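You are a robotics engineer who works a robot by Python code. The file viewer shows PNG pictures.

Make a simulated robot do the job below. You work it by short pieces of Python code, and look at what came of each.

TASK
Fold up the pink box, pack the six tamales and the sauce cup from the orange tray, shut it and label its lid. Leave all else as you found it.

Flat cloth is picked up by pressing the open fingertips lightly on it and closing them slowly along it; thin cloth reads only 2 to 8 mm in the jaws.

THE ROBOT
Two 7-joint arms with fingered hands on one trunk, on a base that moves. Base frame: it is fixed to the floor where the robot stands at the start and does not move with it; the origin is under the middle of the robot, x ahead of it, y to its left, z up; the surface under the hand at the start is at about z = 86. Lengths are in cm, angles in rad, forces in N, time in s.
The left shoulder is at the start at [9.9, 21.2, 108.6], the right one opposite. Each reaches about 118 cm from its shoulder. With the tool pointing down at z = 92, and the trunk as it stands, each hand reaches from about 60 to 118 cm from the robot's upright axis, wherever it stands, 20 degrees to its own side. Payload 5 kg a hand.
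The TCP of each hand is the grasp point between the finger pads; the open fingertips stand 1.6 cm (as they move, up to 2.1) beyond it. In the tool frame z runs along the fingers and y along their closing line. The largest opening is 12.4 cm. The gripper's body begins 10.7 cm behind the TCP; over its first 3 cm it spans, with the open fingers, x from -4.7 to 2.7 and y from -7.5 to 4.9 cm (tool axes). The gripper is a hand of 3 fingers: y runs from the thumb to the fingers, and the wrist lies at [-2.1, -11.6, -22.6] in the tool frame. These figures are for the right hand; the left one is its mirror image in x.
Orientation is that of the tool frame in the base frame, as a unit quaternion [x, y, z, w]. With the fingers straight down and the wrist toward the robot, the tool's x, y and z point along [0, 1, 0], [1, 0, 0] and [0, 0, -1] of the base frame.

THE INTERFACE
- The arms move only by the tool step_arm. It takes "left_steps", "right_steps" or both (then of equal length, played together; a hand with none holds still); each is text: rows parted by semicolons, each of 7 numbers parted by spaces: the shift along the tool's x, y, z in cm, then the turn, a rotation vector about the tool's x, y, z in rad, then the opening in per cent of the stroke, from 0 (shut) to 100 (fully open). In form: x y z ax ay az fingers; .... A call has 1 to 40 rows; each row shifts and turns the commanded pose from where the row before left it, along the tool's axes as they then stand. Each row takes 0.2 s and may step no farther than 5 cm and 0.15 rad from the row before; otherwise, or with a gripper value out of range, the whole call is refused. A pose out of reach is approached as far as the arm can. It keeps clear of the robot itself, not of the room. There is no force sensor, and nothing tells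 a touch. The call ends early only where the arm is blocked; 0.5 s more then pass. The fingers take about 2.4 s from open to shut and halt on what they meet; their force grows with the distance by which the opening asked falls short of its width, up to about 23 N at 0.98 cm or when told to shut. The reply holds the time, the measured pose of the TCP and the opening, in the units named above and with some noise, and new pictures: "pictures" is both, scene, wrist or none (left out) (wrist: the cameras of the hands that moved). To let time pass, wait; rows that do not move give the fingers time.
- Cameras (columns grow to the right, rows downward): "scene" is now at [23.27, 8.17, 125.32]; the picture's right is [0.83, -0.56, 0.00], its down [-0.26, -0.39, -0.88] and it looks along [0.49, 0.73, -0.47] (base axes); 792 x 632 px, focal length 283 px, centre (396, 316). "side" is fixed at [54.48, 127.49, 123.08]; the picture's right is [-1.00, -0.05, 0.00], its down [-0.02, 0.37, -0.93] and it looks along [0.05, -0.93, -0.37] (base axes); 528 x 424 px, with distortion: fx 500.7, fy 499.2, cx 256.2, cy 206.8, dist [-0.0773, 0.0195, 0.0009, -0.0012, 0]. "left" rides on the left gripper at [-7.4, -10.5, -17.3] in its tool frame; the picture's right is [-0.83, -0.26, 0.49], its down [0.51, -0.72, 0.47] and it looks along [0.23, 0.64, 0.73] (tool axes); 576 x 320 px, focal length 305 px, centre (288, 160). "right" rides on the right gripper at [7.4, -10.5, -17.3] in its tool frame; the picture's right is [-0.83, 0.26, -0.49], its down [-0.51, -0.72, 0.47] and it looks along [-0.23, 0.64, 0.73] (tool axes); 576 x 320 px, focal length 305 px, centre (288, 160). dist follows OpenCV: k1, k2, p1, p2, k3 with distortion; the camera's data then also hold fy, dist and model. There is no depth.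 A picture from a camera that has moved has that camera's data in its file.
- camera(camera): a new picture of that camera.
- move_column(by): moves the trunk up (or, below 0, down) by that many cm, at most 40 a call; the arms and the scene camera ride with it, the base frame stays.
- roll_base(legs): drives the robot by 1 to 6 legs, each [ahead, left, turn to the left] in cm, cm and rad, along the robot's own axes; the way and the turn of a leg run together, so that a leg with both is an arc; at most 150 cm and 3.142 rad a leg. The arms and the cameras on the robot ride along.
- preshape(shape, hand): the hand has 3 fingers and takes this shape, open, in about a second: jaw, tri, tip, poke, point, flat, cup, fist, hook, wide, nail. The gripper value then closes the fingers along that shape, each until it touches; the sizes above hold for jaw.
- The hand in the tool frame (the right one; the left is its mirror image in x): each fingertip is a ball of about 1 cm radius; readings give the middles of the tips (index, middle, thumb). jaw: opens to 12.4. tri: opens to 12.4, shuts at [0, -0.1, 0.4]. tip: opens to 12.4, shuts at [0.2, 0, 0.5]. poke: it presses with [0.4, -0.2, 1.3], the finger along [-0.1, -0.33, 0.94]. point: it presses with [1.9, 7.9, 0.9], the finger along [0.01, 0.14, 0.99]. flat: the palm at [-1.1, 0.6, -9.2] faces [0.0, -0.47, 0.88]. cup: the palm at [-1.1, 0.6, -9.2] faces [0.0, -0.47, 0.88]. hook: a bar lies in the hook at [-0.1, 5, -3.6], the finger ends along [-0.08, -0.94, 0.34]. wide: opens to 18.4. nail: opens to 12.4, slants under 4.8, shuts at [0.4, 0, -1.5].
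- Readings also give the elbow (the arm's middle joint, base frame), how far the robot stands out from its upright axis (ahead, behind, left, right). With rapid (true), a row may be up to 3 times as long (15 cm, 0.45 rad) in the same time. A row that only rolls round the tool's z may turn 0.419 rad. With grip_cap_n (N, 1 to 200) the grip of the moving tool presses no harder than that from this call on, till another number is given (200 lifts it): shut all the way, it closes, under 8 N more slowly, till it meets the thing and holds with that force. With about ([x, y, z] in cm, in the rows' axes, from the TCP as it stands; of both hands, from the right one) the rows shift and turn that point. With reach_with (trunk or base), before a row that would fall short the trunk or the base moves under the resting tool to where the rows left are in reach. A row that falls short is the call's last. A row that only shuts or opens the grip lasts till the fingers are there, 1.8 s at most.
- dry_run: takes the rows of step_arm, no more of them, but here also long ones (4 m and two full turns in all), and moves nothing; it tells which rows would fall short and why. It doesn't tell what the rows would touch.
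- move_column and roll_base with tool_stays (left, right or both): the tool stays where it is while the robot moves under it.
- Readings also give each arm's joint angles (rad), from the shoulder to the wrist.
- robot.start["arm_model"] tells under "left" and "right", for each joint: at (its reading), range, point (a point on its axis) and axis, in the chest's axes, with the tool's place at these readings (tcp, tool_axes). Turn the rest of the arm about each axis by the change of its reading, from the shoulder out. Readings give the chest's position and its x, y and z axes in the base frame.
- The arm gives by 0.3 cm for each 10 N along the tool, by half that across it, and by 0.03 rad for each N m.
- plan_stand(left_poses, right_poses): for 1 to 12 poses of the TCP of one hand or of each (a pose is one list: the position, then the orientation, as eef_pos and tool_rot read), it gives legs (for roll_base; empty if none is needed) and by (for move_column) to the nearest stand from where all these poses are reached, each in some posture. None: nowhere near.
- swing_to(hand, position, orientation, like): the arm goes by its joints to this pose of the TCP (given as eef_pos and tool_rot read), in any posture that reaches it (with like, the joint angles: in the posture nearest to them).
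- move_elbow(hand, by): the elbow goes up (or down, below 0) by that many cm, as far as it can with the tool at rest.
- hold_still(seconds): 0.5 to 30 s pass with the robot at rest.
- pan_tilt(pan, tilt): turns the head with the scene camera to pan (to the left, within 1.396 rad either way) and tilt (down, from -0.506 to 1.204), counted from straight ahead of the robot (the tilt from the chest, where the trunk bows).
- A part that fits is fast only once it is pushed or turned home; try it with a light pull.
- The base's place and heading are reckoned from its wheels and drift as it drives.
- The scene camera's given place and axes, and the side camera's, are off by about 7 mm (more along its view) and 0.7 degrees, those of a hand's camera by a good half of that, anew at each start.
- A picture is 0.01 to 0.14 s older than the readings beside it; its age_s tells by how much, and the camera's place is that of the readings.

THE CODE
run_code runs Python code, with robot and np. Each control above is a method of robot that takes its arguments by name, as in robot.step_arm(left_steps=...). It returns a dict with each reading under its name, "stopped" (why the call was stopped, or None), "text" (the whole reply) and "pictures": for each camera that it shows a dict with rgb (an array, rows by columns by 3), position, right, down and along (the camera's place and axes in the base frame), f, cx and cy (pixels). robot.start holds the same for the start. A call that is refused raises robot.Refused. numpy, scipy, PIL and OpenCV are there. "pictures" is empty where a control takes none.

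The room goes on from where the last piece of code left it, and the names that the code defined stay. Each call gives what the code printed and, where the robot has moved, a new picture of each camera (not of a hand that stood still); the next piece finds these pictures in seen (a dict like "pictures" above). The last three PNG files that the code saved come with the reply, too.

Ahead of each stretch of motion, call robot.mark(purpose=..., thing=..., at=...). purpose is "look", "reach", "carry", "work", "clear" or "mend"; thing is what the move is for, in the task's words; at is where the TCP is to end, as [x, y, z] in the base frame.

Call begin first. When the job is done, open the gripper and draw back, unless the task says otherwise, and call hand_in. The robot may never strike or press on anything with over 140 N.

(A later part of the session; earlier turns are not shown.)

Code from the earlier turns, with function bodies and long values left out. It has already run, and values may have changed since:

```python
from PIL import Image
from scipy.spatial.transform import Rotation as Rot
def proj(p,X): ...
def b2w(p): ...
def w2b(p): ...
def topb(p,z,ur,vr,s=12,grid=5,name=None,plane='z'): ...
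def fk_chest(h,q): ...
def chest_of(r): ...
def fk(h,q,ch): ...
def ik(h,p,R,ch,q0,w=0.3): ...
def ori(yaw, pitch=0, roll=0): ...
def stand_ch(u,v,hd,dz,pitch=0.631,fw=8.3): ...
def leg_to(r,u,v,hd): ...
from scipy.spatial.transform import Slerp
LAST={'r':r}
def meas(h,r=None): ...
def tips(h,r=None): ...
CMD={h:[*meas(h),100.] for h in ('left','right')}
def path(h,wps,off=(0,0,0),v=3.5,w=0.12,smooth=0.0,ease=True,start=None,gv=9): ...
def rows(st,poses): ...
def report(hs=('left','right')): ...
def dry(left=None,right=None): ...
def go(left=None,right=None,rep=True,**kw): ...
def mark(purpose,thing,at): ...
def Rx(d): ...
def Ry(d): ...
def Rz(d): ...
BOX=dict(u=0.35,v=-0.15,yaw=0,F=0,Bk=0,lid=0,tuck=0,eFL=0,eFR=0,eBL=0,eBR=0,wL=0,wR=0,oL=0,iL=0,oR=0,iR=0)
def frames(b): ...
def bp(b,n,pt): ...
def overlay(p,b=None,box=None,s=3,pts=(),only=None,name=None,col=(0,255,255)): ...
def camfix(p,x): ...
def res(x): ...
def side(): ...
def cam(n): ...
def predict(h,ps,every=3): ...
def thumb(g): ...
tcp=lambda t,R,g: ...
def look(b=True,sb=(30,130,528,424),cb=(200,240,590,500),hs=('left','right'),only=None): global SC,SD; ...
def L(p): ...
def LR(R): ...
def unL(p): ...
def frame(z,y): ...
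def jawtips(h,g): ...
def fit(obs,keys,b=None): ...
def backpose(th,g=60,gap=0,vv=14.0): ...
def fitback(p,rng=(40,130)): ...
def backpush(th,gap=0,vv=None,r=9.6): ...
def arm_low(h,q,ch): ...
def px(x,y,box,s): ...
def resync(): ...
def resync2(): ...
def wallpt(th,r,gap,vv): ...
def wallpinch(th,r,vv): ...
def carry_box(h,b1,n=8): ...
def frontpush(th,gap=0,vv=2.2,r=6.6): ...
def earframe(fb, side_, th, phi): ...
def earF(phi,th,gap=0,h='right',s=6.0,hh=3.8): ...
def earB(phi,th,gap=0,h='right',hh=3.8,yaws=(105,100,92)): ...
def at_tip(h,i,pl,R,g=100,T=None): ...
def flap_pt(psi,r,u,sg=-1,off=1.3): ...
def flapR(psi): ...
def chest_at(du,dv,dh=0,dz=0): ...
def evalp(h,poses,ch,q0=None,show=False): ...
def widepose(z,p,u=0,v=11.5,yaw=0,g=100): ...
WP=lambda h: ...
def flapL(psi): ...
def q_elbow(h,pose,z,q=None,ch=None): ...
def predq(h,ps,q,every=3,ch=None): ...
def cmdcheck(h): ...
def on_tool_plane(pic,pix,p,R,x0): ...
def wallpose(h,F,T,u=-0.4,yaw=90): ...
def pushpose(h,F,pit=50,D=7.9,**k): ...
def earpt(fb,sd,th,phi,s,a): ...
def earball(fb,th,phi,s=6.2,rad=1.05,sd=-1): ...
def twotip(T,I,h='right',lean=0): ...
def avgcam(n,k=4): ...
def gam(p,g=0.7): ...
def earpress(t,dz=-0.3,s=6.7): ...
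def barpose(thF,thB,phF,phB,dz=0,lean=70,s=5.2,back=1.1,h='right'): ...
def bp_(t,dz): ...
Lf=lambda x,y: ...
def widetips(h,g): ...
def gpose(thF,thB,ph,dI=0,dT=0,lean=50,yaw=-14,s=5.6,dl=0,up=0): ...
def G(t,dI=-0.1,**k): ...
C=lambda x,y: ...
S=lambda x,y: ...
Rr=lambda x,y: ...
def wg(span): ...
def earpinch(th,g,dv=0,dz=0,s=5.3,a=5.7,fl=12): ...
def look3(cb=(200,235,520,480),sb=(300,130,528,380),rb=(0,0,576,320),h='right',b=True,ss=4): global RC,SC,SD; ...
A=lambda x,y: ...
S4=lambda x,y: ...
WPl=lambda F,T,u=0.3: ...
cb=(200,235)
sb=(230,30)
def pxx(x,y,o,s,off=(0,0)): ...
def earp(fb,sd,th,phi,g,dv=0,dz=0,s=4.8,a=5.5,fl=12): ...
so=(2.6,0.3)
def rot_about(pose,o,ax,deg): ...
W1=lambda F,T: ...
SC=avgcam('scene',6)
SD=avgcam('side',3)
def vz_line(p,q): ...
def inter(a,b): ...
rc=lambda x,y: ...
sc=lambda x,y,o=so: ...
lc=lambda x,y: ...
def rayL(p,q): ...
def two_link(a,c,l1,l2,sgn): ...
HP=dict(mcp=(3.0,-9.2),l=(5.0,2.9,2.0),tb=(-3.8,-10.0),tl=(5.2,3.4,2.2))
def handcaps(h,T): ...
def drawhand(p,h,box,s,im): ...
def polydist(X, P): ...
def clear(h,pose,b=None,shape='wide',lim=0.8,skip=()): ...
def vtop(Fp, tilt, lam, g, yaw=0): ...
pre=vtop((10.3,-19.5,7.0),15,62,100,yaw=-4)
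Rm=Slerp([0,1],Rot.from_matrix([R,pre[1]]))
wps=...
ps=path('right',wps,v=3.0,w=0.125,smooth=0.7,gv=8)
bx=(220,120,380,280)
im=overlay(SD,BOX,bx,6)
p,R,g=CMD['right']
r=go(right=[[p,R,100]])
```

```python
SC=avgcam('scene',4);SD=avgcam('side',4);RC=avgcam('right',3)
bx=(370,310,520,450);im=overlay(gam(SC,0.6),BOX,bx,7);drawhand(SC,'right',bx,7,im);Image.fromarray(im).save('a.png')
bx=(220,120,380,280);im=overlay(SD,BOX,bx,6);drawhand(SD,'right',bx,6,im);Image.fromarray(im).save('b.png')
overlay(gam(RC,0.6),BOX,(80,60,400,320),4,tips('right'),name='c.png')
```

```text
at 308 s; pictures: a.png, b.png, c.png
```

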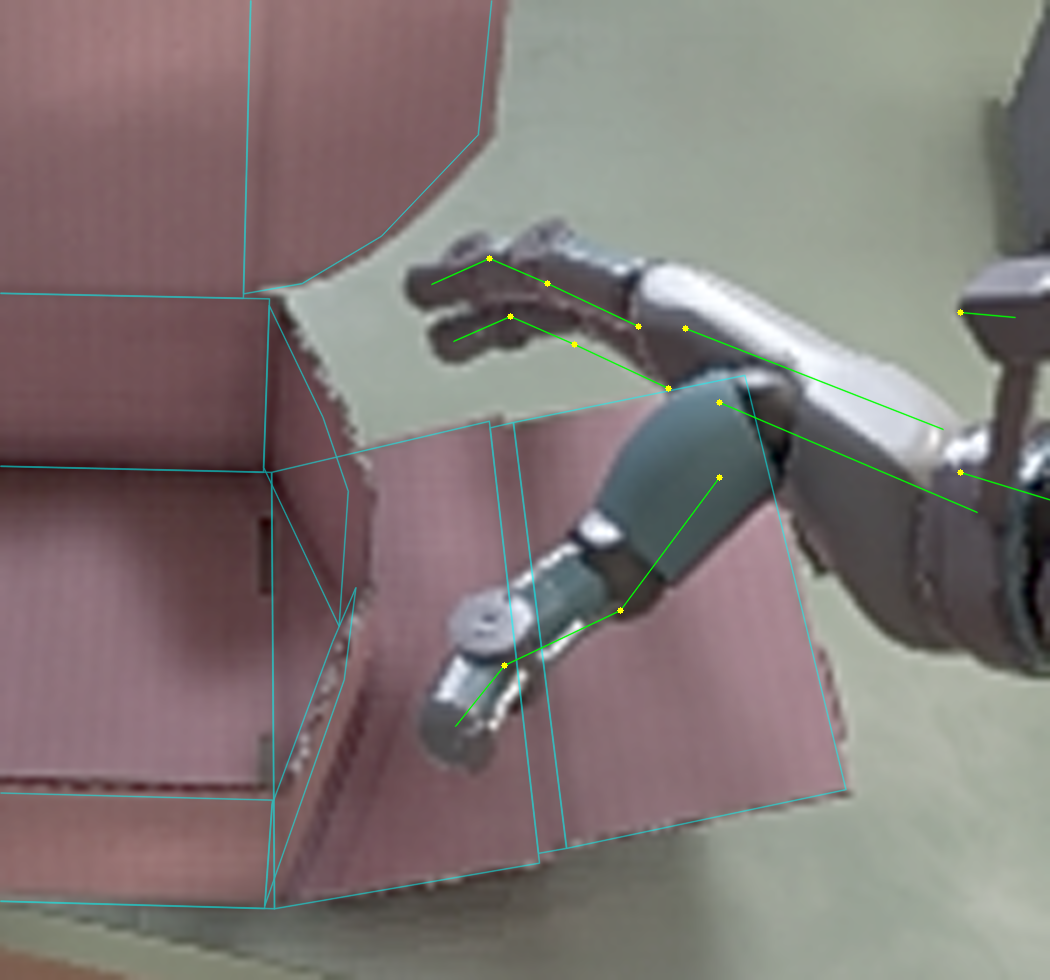

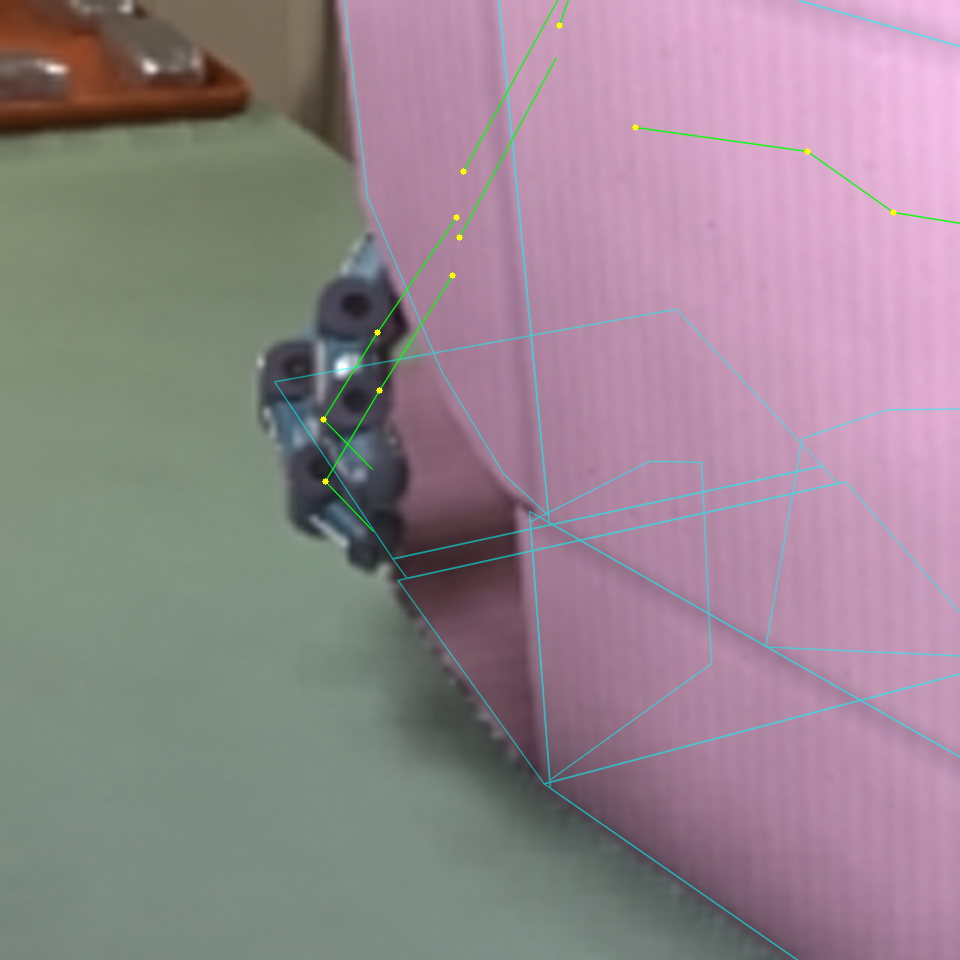

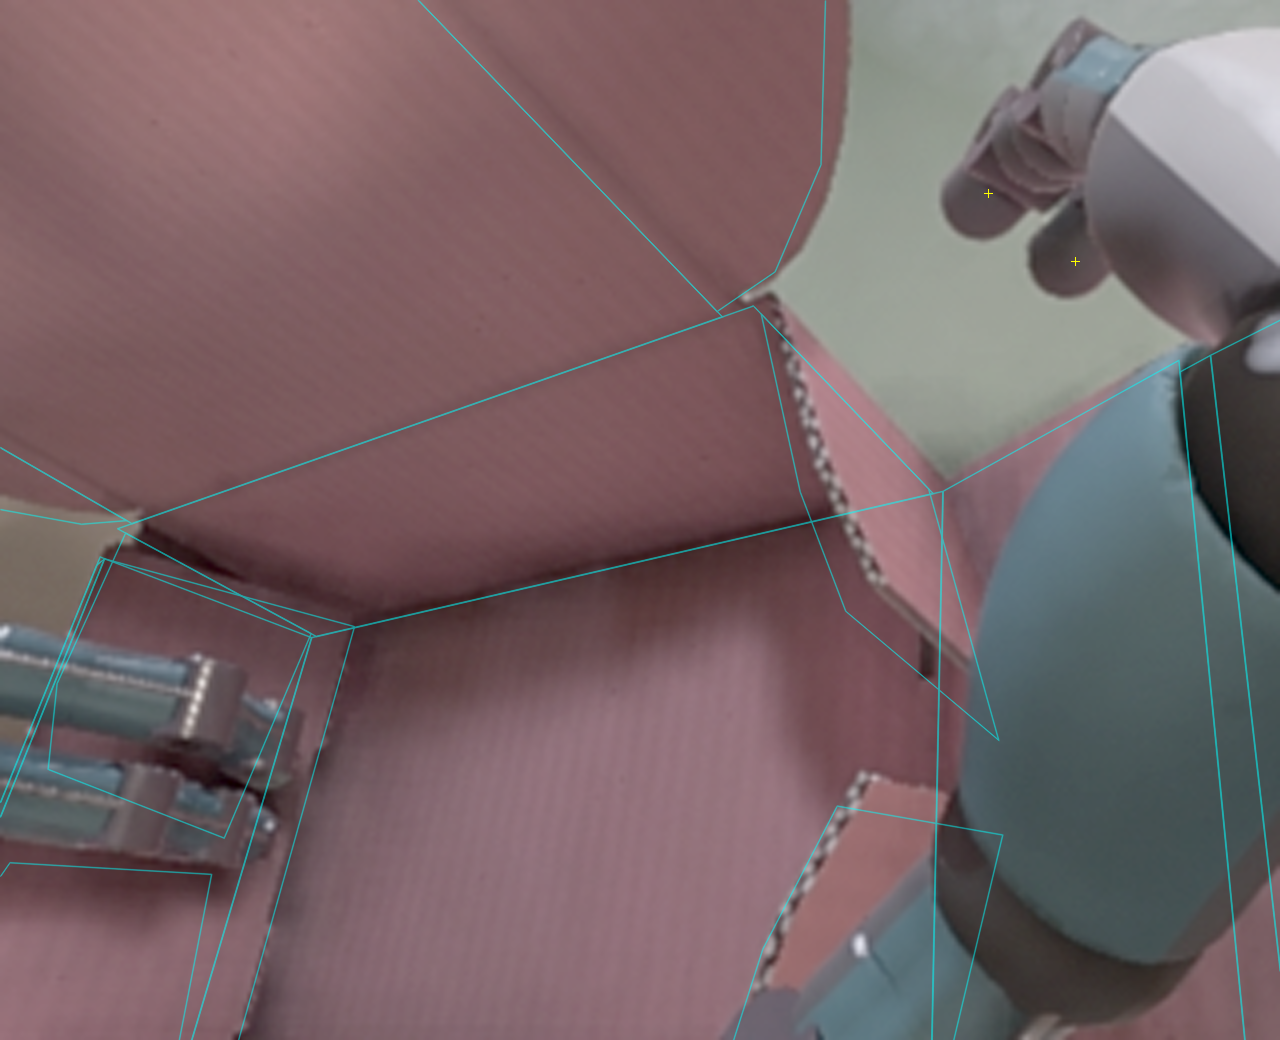

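```python
HP.update(mcp=(4.6,-8.8),l=(5.6,3.0,2.2))
BOX['v']-=0.25;BOX['u']+=0.12;BOX['yaw']+=0.3;BOX['eBR']=68;BOX['eFR']=69
def widetips(h,g):
    s=1 if h=='right' else -1;y=1.0+9.13*g/100;z=np.interp(y,[1,7.15,7.6,8.2,9.2,9.9,10.13],[0.48,0.45,0.25,0.0,-0.75,-1.55,-1.85])
    return np.array([[s*0.88,y-0.03,z],[-s*1.58,y,z],[0,-y-0.05,z-0.05]])
bias=np.array([0,0.19,0.17])
def vt(*a,**k):
    q_=vtop(*a,**k);q_[0]=q_[0]+bias;return q_
W=[vt((10.5,-14.5,5.0),15.5,60,100,yaw=-3),vt((10.35,-12.2,4.5),15,58,100,yaw=-2),vt((9.9,-12.1,4.5),14,58,100,yaw=-2),vt((9.8,-12.1,4.5),12.5,58,100,yaw=-2)]
ps=path('right',W,v=1.3,w=0.04,smooth=0.4)
for q_ in ps: print([unL(q_[0]-bias+q_[1]@t).round(1).tolist() for t in widetips('right',100)],clear('right',[q_[0]-bias,q_[1],100],lim=0.5))
predict('right',ps)
go(right=ps);report(('left',));print([unL(t).round(2) for t in tips('right')])
SC=avgcam('scene',3);SD=avgcam('side',3);RC=avgcam('right',2)
bx=(350,310,500,450);overlay(gam(SC,0.6),BOX,bx,7,tips('right'),name='a.png')
bx=(240,130,380,270);overlay(SD,None,bx,6,tips('right'),name='b.png')
overlay(gam(RC,0.6),BOX,(80,0,480,320),3,tips('right'),name='c.png')
```

```text
[[10.4, -18.4, 7.7], [9.8, -19.5, 5.6], [-9.4, -17.4, 12.2]] {}
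[[10.5, -17.6, 7.4], [9.8, -18.7, 5.3], [-9.3, -16.7, 12.0]] {}
[[10.6, -16.4, 6.9], [10.0, -17.5, 4.9], [-9.2, -15.6, 11.6]] {}
[[10.7, -15.2, 6.5], [10.1, -16.3, 4.4], [-9.1, -14.5, 11.2]] {}
[[10.8, -14.0, 6.1], [10.2, -15.2, 4.0], [-9.0, -13.4, 10.8]] {}
[[10.7, -12.7, 5.8], [10.1, -13.9, 3.7], [-9.1, -12.3, 10.4]] {'f1-Bk': 0.43, 'f1-eBR': 0.48}
[[10.4, -11.7, 5.5], [9.9, -12.9, 3.5], [-9.4, -11.5, 10.0]] {'f0-wR': 0.18, 'f0-Bk': 0.44, 'f1-Bk': 0.14, 'f1-eBR': 0.34}
[[10.1, -11.5, 5.5], [9.6, -12.8, 3.5], [-9.8, -11.3, 9.5]] {'f0-wR': 0.14, 'f0-Bk': 0.13, 'f0-eBR': 0.43, 'f1-Bk': -0.11, 'f1-eBR': 0.12, 'th2-F': 0.16}
[[10.0, -11.5, 5.5], [9.6, -12.7, 3.5], [-9.9, -11.3, 9.2]] {'f0-wR': 0.17, 'f0-Bk': 0.03, 'f0-eBR': 0.31, 'f1-Bk': -0.19, 'f1-eBR': 0.04, 'th1-F': 0.32, 'th2-F': -0.06}
0 [-4.6  0.3  8.9] [ 1.21  0.85 -1.2   2.1   1.01 -0.59  1.53] e 0.00 m 0.41 bulb,elb,wr [-16. -34.  20.] [-31. -61.  20.] [-10. -22.  20.]
3 [-5.   3.3  7.7] [ 1.21  0.78 -1.21  2.08  0.96 -0.63  1.56] e 0.00 m 0.43 bulb,elb,wr [-15. -31.  19.] [-30. -58.  19.] [-10. -18.  20.]
6 [-6.   6.4  6.6] [ 1.22  0.72 -1.24  2.07  0.9  -0.69  1.57] e 0.00 m 0.44 bulb,elb,wr [-15. -28.  18.] [-28. -56.  17.] [-11. -15.  19.]
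8 [-6.4  6.5  6.2] [ 1.19  0.72 -1.23  2.08  0.83 -0.67  1.58] e 0.00 m 0.43 bulb,elb,wr [-16. -28.  17.] [-29. -56.  17.] [-12. -15.  19.]
right tcp [-6.19  6.2   6.14] err [ 0.26 -0.3  -0.05] rot err [ 0.23  0.84 -0.77] w 18.41 elbow [-29. -56.  16.] q [ 1.18  0.72 -1.22  2.08  0.84 -0.67  1.58]
   tips [[4.18, 6.71, 5.46], [3.84, 5.64, 3.35], [-15.49, 2.77, 9.49]]
left tcp [-10.72  28.29   3.74] err [0.18 0.07 0.19] rot err [-0.11  0.01  0.05] w 3.19 elbow [-51.  57.  18.] q [ 0.47  1.05 -0.1   2.04  1.59 -1.36 -0.89]
   tips [[-11.19, 25.56, 3.34], [-8.7, 26.24, 3.34], [-11.16, 30.48, 3.59]]
[array([ 10.3 , -11.96,   5.46]), array([  9.73, -12.93,   3.35]), array([ -9.76, -11.45,   9.49])]
at 310 s; pictures: scene, right, side, a.png, b.png, c.png
```

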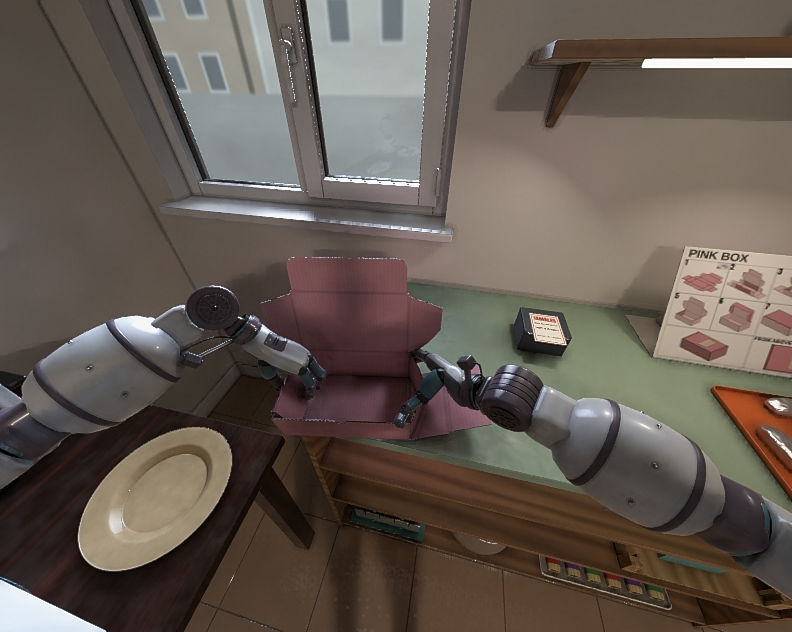

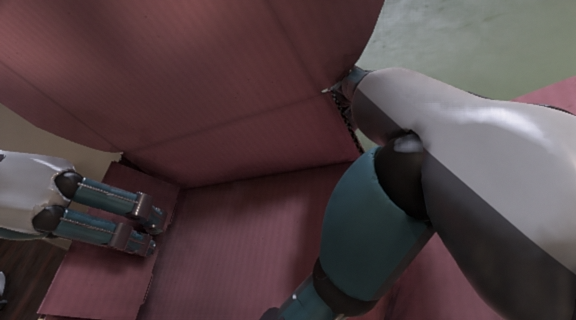

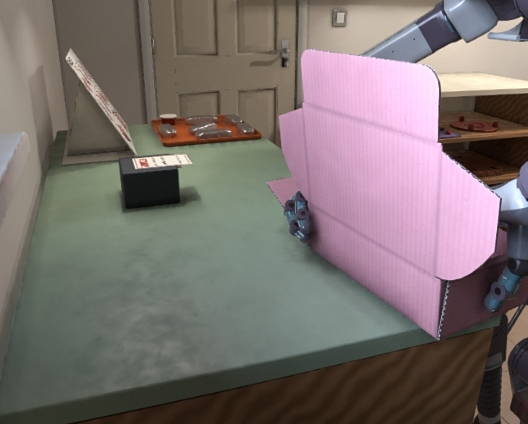

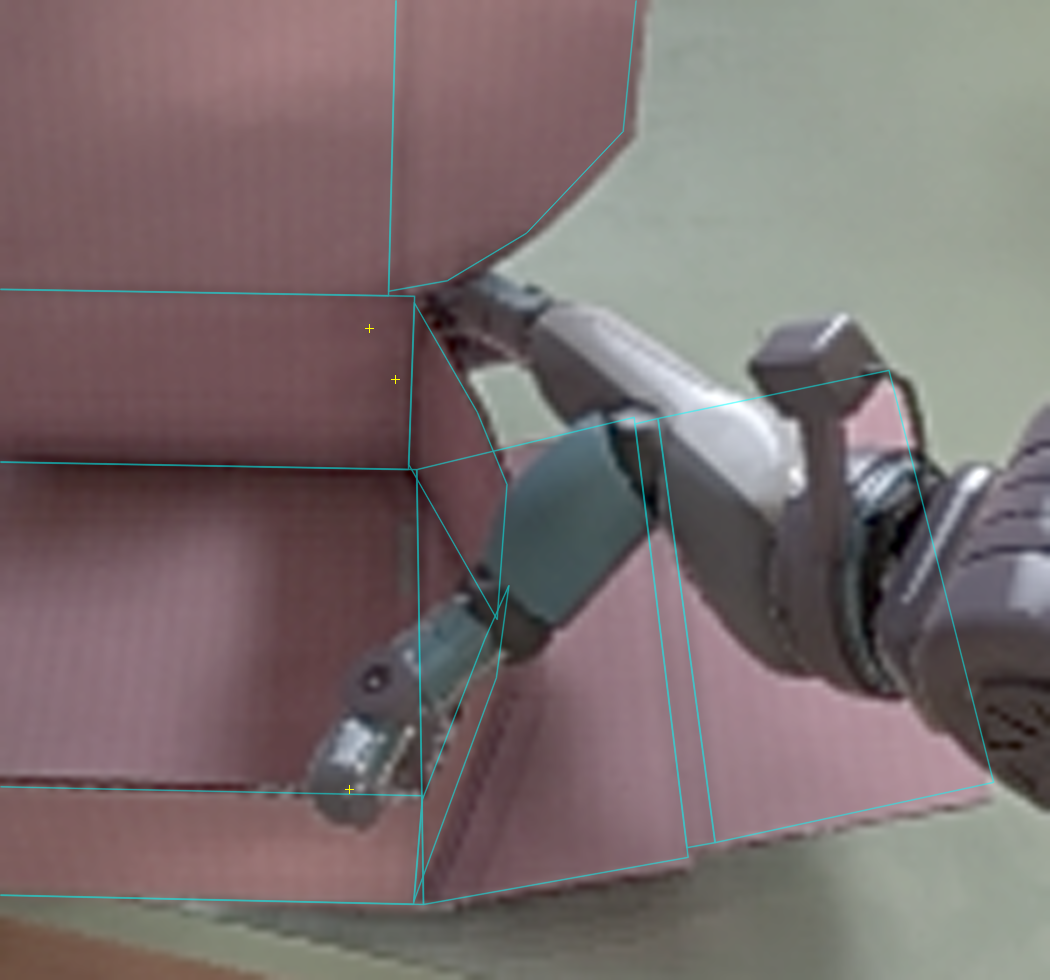

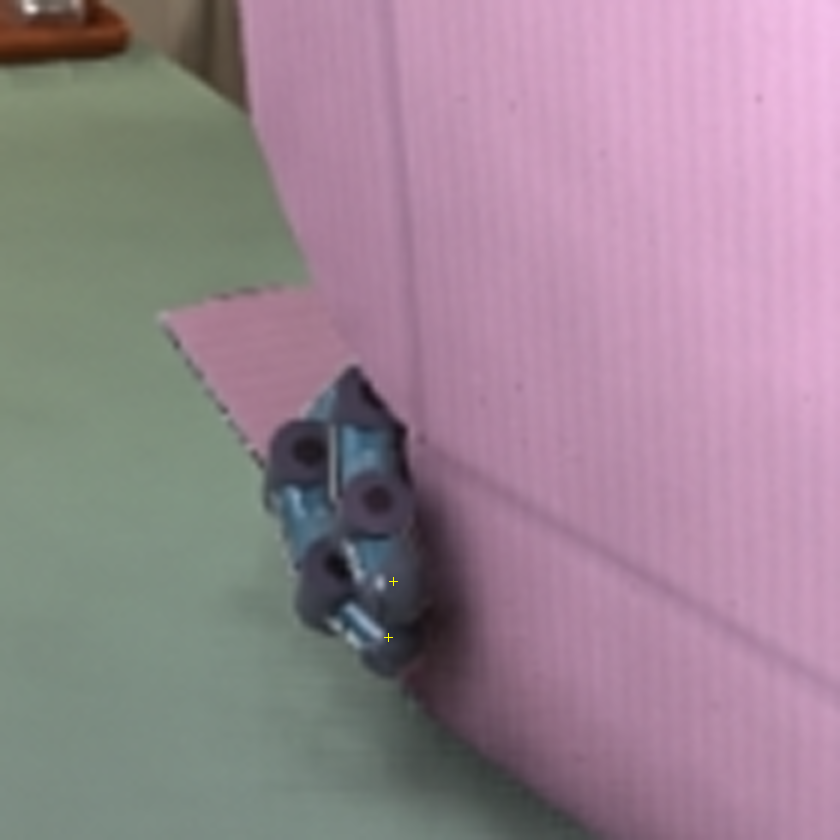

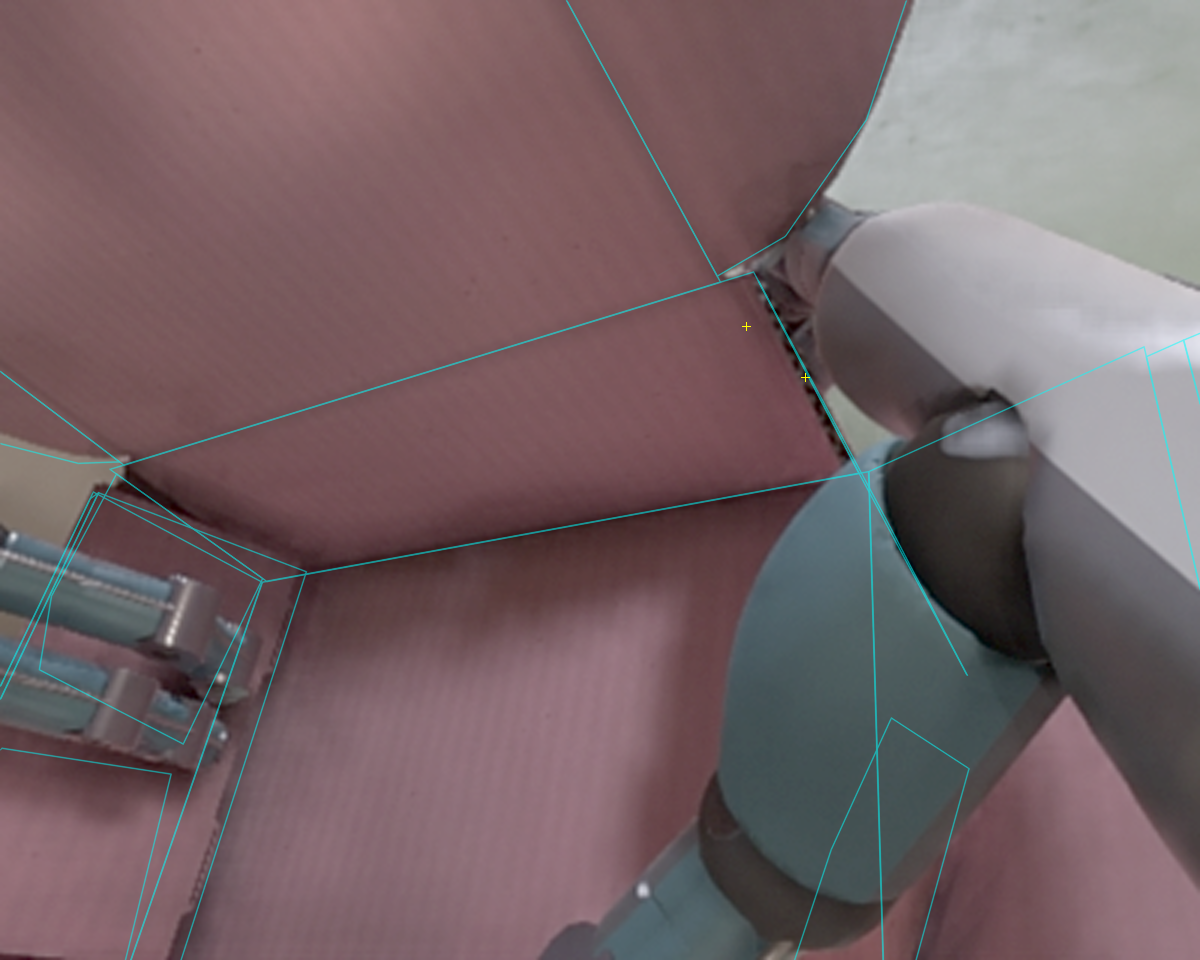

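```python
def vt2(Fp,zT,lam,g,yaw=-2):
    from scipy.optimize import brentq
    f=lambda t:(lambda q_:(q_[0]+q_[1]@widetips('right',g)[2])[2]-zT)(vtop(Fp,t,lam,g,yaw))
    return vt(Fp,brentq(f,0,30),lam,g,yaw=yaw)
W=[vt2((9.75,-12.1,4.5),9.1,58,96.5),vt2((9.55,-12.1,4.5),9.1,58,93),vt2((9.22,-12.1,4.5),9.1,58,89)]
for q_ in W: print([unL(q_[0]-bias+q_[1]@t).round(2).tolist() for t in widetips('right',q_[2])])
p,R,g=CMD['left']
mark('work','pink box: both long walls upright',W[-1][0])
go(left=[[p+[0,0.05,0.1],R,31],[p+[0,0.1,0.2],R,31],[p+[0,0.1,0.2],R,31]])
ps=path('right',W,v=0.3,w=0.02,gv=1.9,ease=False);print(len(ps))
go(right=ps+[ps[-1]]*2);report(('left',));print([unL(t).round(2) for t in tips('right')])
BOX.update(F=91,Bk=91,lid=0)
look3(sb=(230,30,528,380),ss=3)
```

```text
[[9.99, -11.46, 5.52], [9.51, -12.74, 3.48], [-9.35, -11.29, 9.1]]
[[9.79, -11.46, 5.52], [9.31, -12.74, 3.48], [-8.89, -11.31, 9.1]]
[[9.47, -11.46, 5.52], [8.97, -12.74, 3.48], [-8.47, -11.34, 9.1]]
left tcp [-10.85  28.47   3.77] err [0.05 0.15 0.02] rot err [-0.11  0.01  0.05] w 4.02 elbow [-52.  57.  19.] q [ 0.46  1.05 -0.1   2.04  1.59 -1.36 -0.89]
   tips [[-11.18, 25.5, 3.22], [-8.76, 25.9, 3.37], [-11.4, 31.08, 3.59]]
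6
right tcp [-5.62  5.67  6.48] err [ 0.08  0.04 -0.26] rot err [ 0.06  0.28 -0.45] w 17.17 elbow [-29. -56.  18.] q [ 1.22  0.74 -1.24  2.07  0.89 -0.67  1.57]
   tips [[3.31, 6.72, 5.53], [3.28, 5.43, 3.51], [-13.68, 3.62, 9.06]]
left tcp [-10.86  28.48   3.78] err [0.04 0.17 0.03] rot err [-0.11  0.01 -0.06] w 3.73 elbow [-52.  57.  19.] q [ 0.46  1.05 -0.1   2.04  1.59 -1.36 -0.89]
   tips [[-11.19, 25.62, 3.38], [-8.78, 26.05, 3.32], [-11.41, 31.13, 3.47]]
[array([  9.45, -11.76,   5.53]), array([  9.14, -13.01,   3.51]), array([ -7.8 , -11.02,   9.06])]
at 314 s; pictures: scene, right, left, side, a.png, b.png, c.png
```

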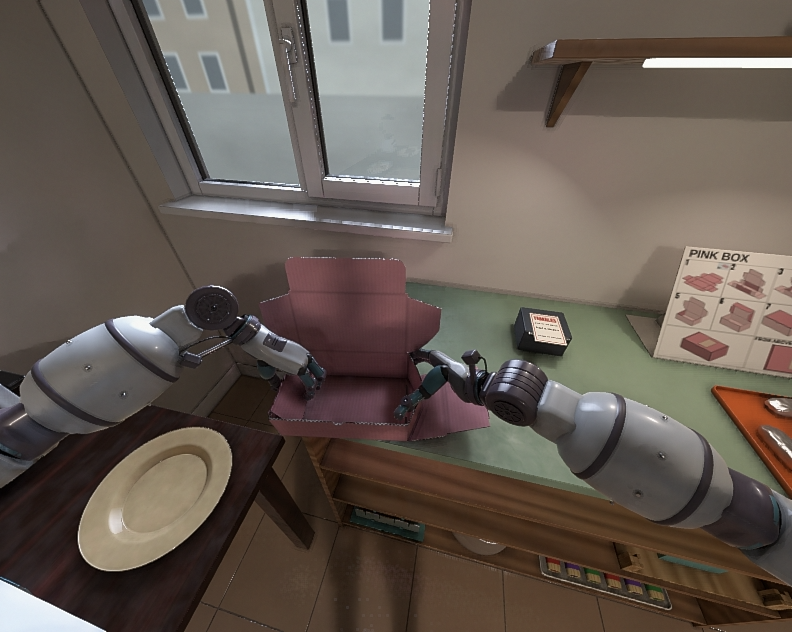

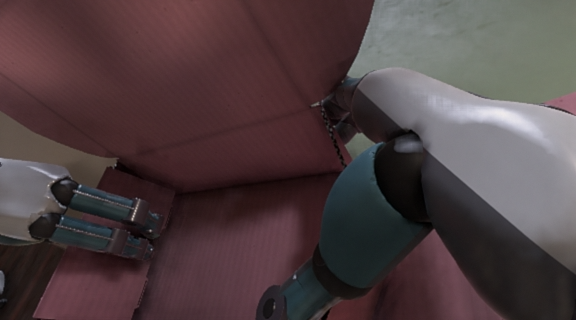

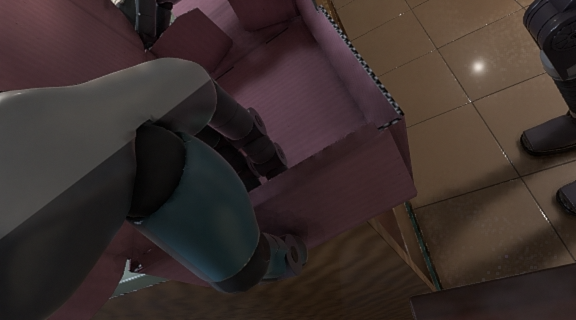

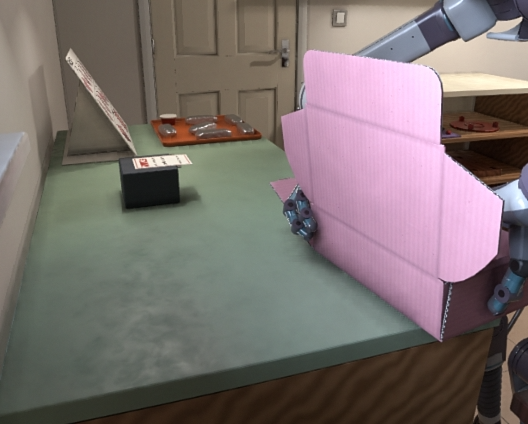

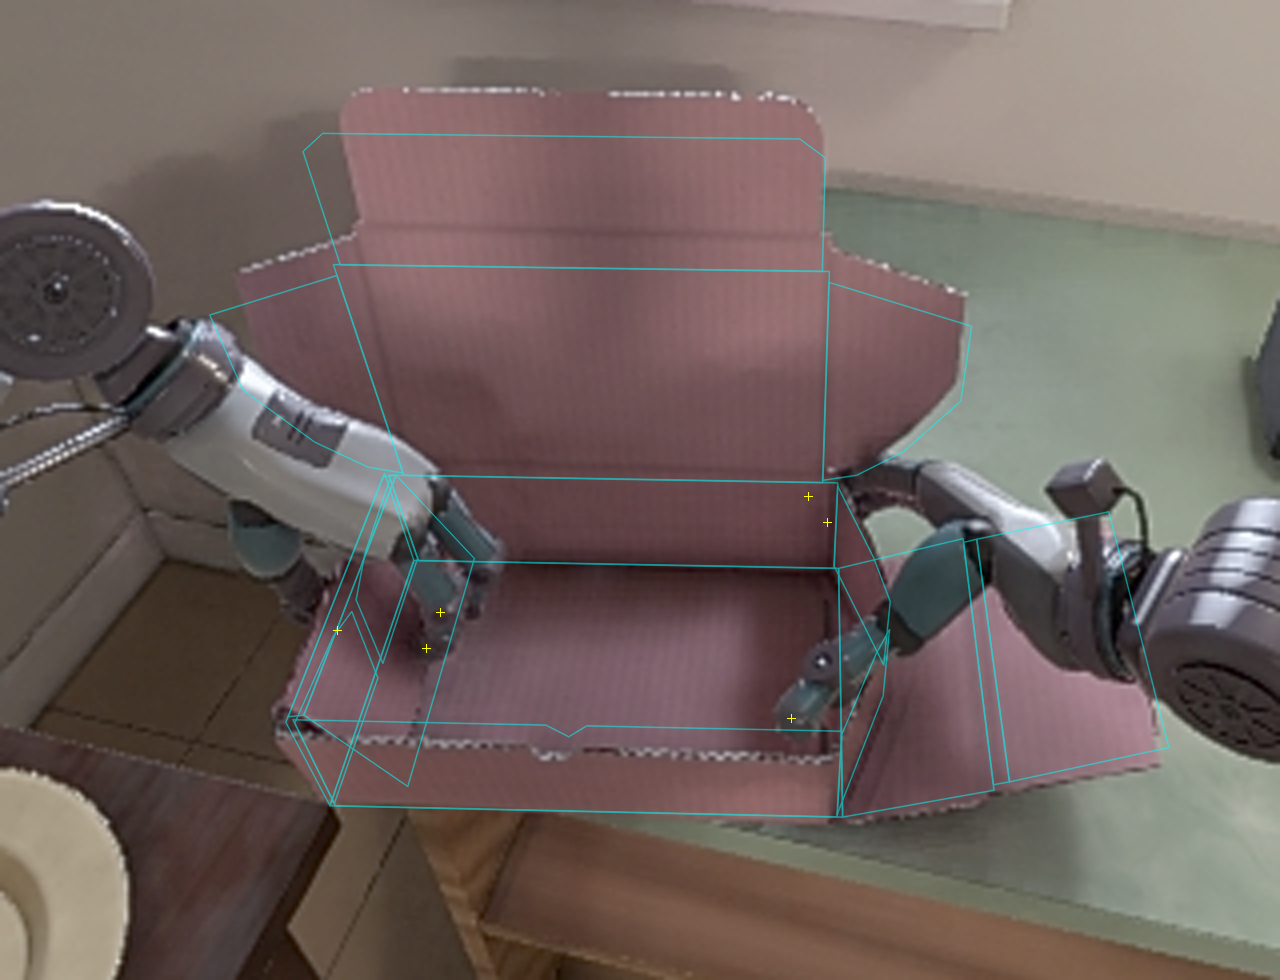

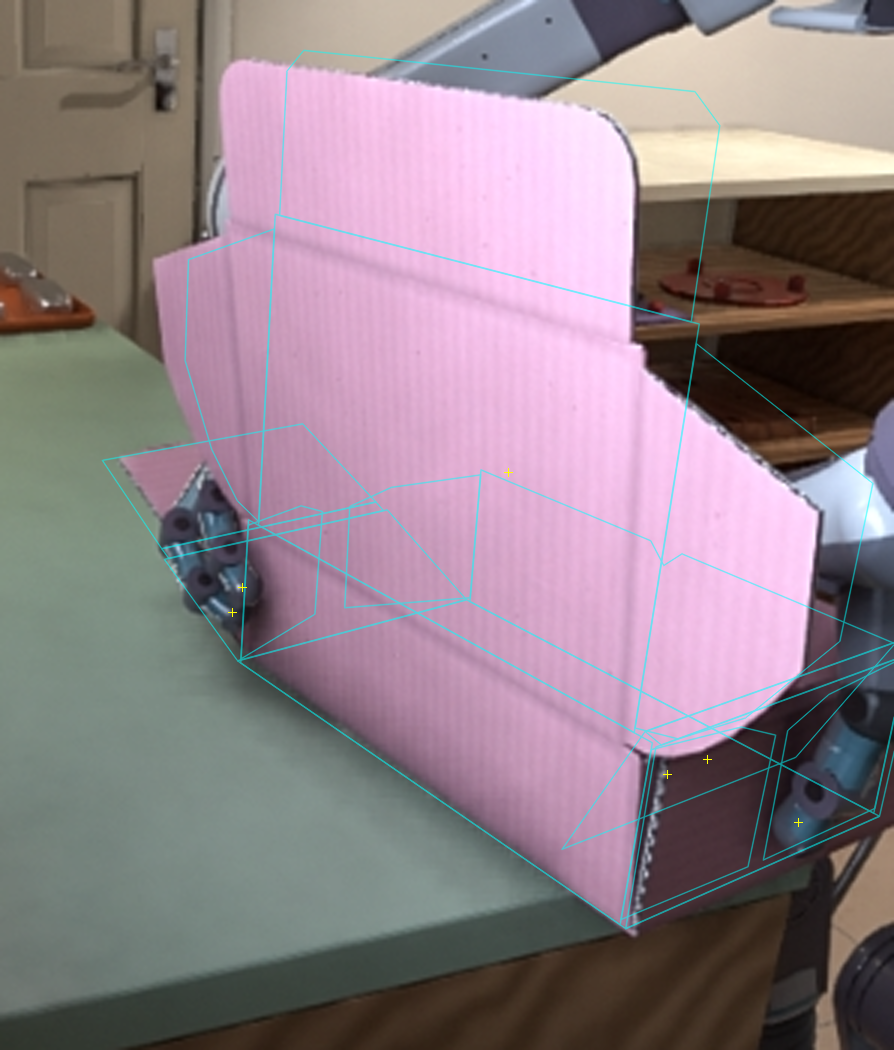

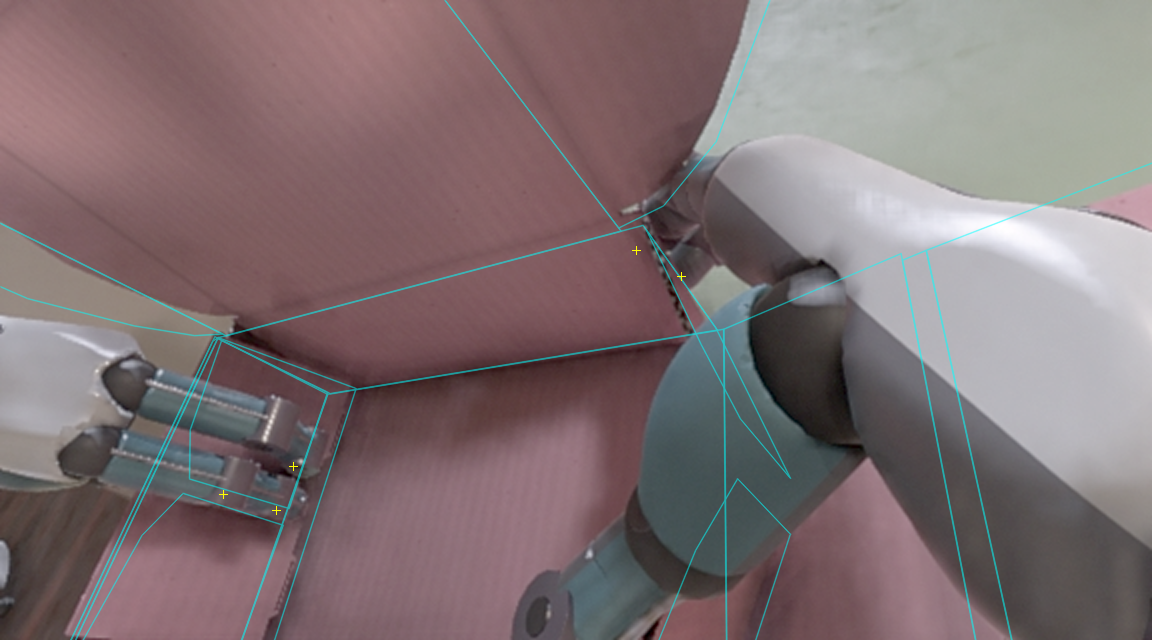

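```python
SC=avgcam('scene',6);RC=avgcam('right',3);LC=avgcam('left',3)
bx=(380,335,450,450);overlay(gam(SC,0.6),None,bx,10,tips('right'),name='a.png')
overlay(gam(RC,0.55),None,(230,60,400,320),5,tips('right'),name='b.png')
overlay(gam(LC,0.5),None,(100,0,440,200),4,tips('right'),name='c.png')
```

```text
at 314 s; pictures: a.png, b.png, c.png
```

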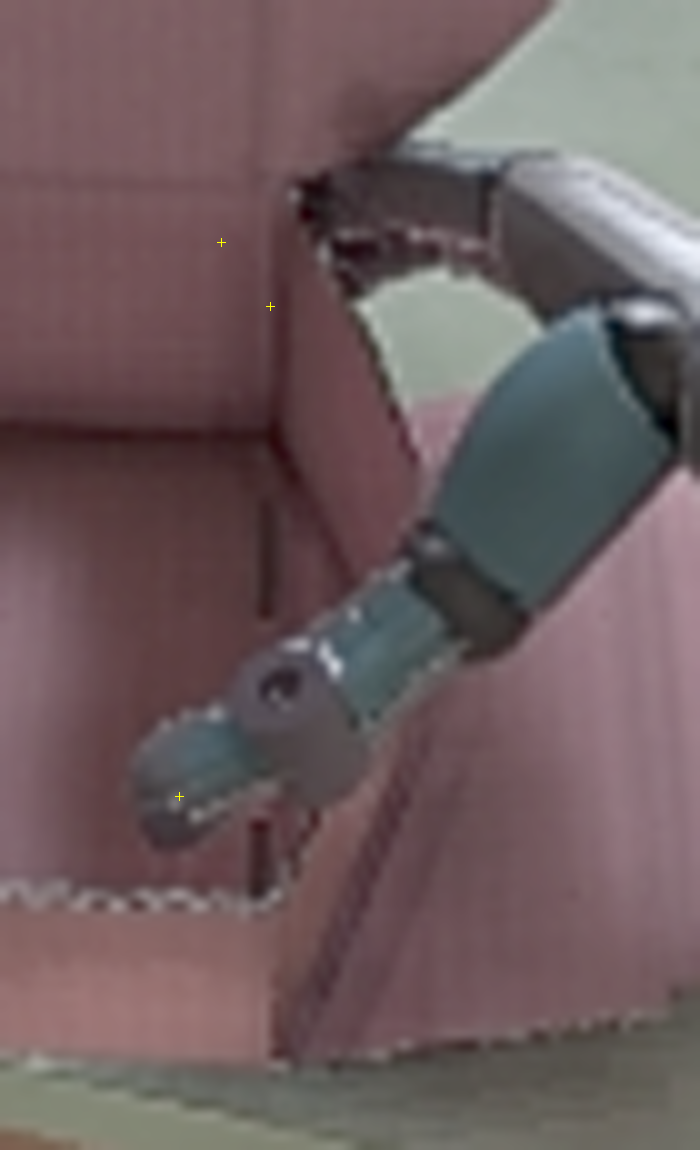

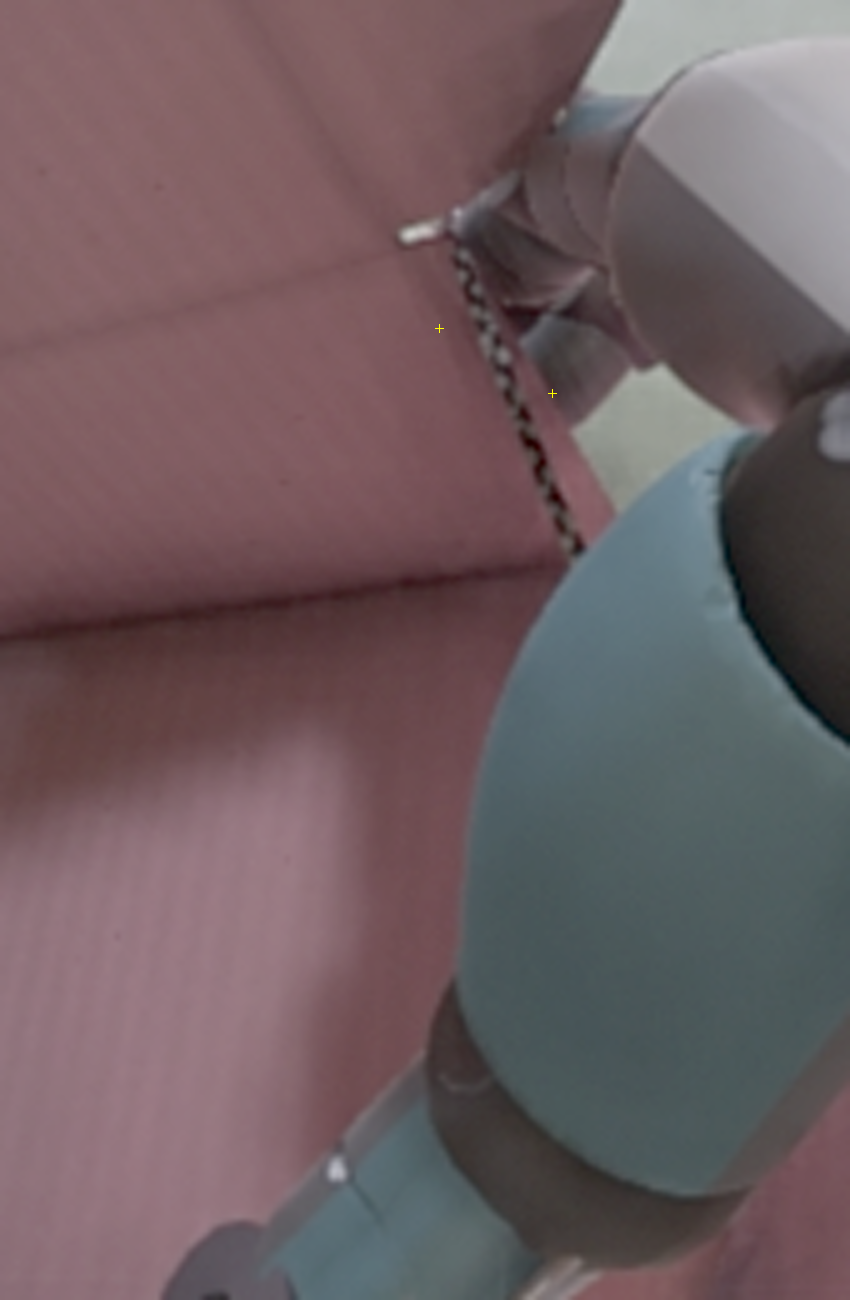

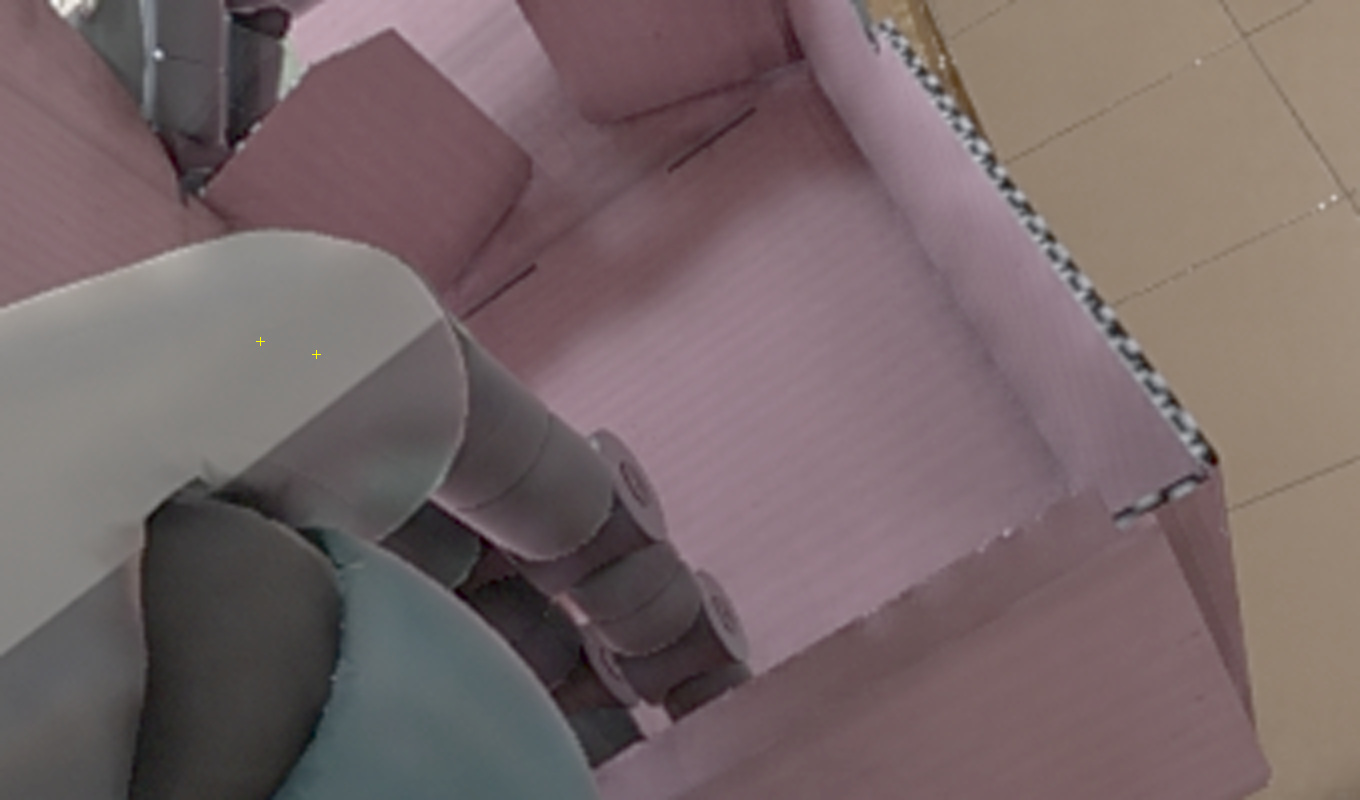

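```python
s0=(0.3,0)
obs=[(SC,('F',(-8.3,-13.45)),pxx(278,905,(380,335),10,s0)),(SC,('F',(0,-13.45)),pxx(272,1058,(380,335),10,s0)),(SC,('floor',(8.06,-13.3,0.14)),pxx(272,430,(380,335),10,s0)),(SC,('Bk',(8.3,-13.45)),pxx(295,188,(380,335),10,s0)),
(SC,('F',(-8.3,13.45)),pxx(280,737,cb,4,so)),
(RC,('Bk',(8.3,-13.45)),pxx(455,230,(230,60),5,(-1.5,1.0))),(RC,('Bk',(8.3,-12.55)),pxx(400,243,(230,60),5,(-1.5,1.0))),
(SD,('floor',(8.3,13.75)),pxx(635,935,sb,3)),(SD,('lid',(16,-12.55)),pxx(228,220,sb,3)),(SD,('lid',(16,12.55)),pxx(643,347,sb,3)),(SD,('Bk',(8.3,13.45)),pxx(643,757,sb,3))]
f_=fit(obs,['u','v','yaw','F','Bk','lid']);BOX.update(f_)
for p_,m,q in obs: print(m,(proj(p_,b2w(bp(BOX,*m)))-q).round(1))
print([unL(t).round(2) for t in tips('right')],[unL(t).round(2) for t in tips('left')])
print(clear('right',[*meas('right'),89]))
```

```text
{'u': -9.0, 'v': 16.3, 'yaw': 12.3, 'F': 84.9, 'Bk': 81.0, 'lid': 3.2} res 2.9
('F', (-8.3, -13.45)) [ 1.2 -0.8]
('F', (0, -13.45)) [0.7 0.9]
('floor', (8.06, -13.3, 0.14)) [0.2 0.8]
('Bk', (8.3, -13.45)) [-0.6 -0.7]
('F', (-8.3, 13.45)) [1.8 1.5]
('Bk', (8.3, -13.45)) [-2.6  0.3]
('Bk', (8.3, -12.55)) [-2.3  0.6]
('floor', (8.3, 13.75)) [-0.8 -1.9]
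('lid', (16, -12.55)) [0. 1.]
('lid', (16, 12.55)) [-0.5 -2.3]
('Bk', (8.3, 13.45)) [-2.9 -0.9]
[array([  9.98, -11.94,   5.53]), array([  9.68, -13.19,   3.51]), array([ -7.28, -11.36,   9.06])] [array([-0.17,  9.6 ,  3.38]), array([2.27, 9.52, 3.32]), array([ 0.79, 15.04,  3.47])]
{'f0-wR': 0.35, 'f0-Bk': -0.06, 'f0-eBR': 0.35, 'f1-Bk': -0.25, 'f1-eBR': -0.0, 'th1-eFR': 0.74, 'th2-F': 0.17}
at 314 s; pictures: none, as the robot has not moved
```

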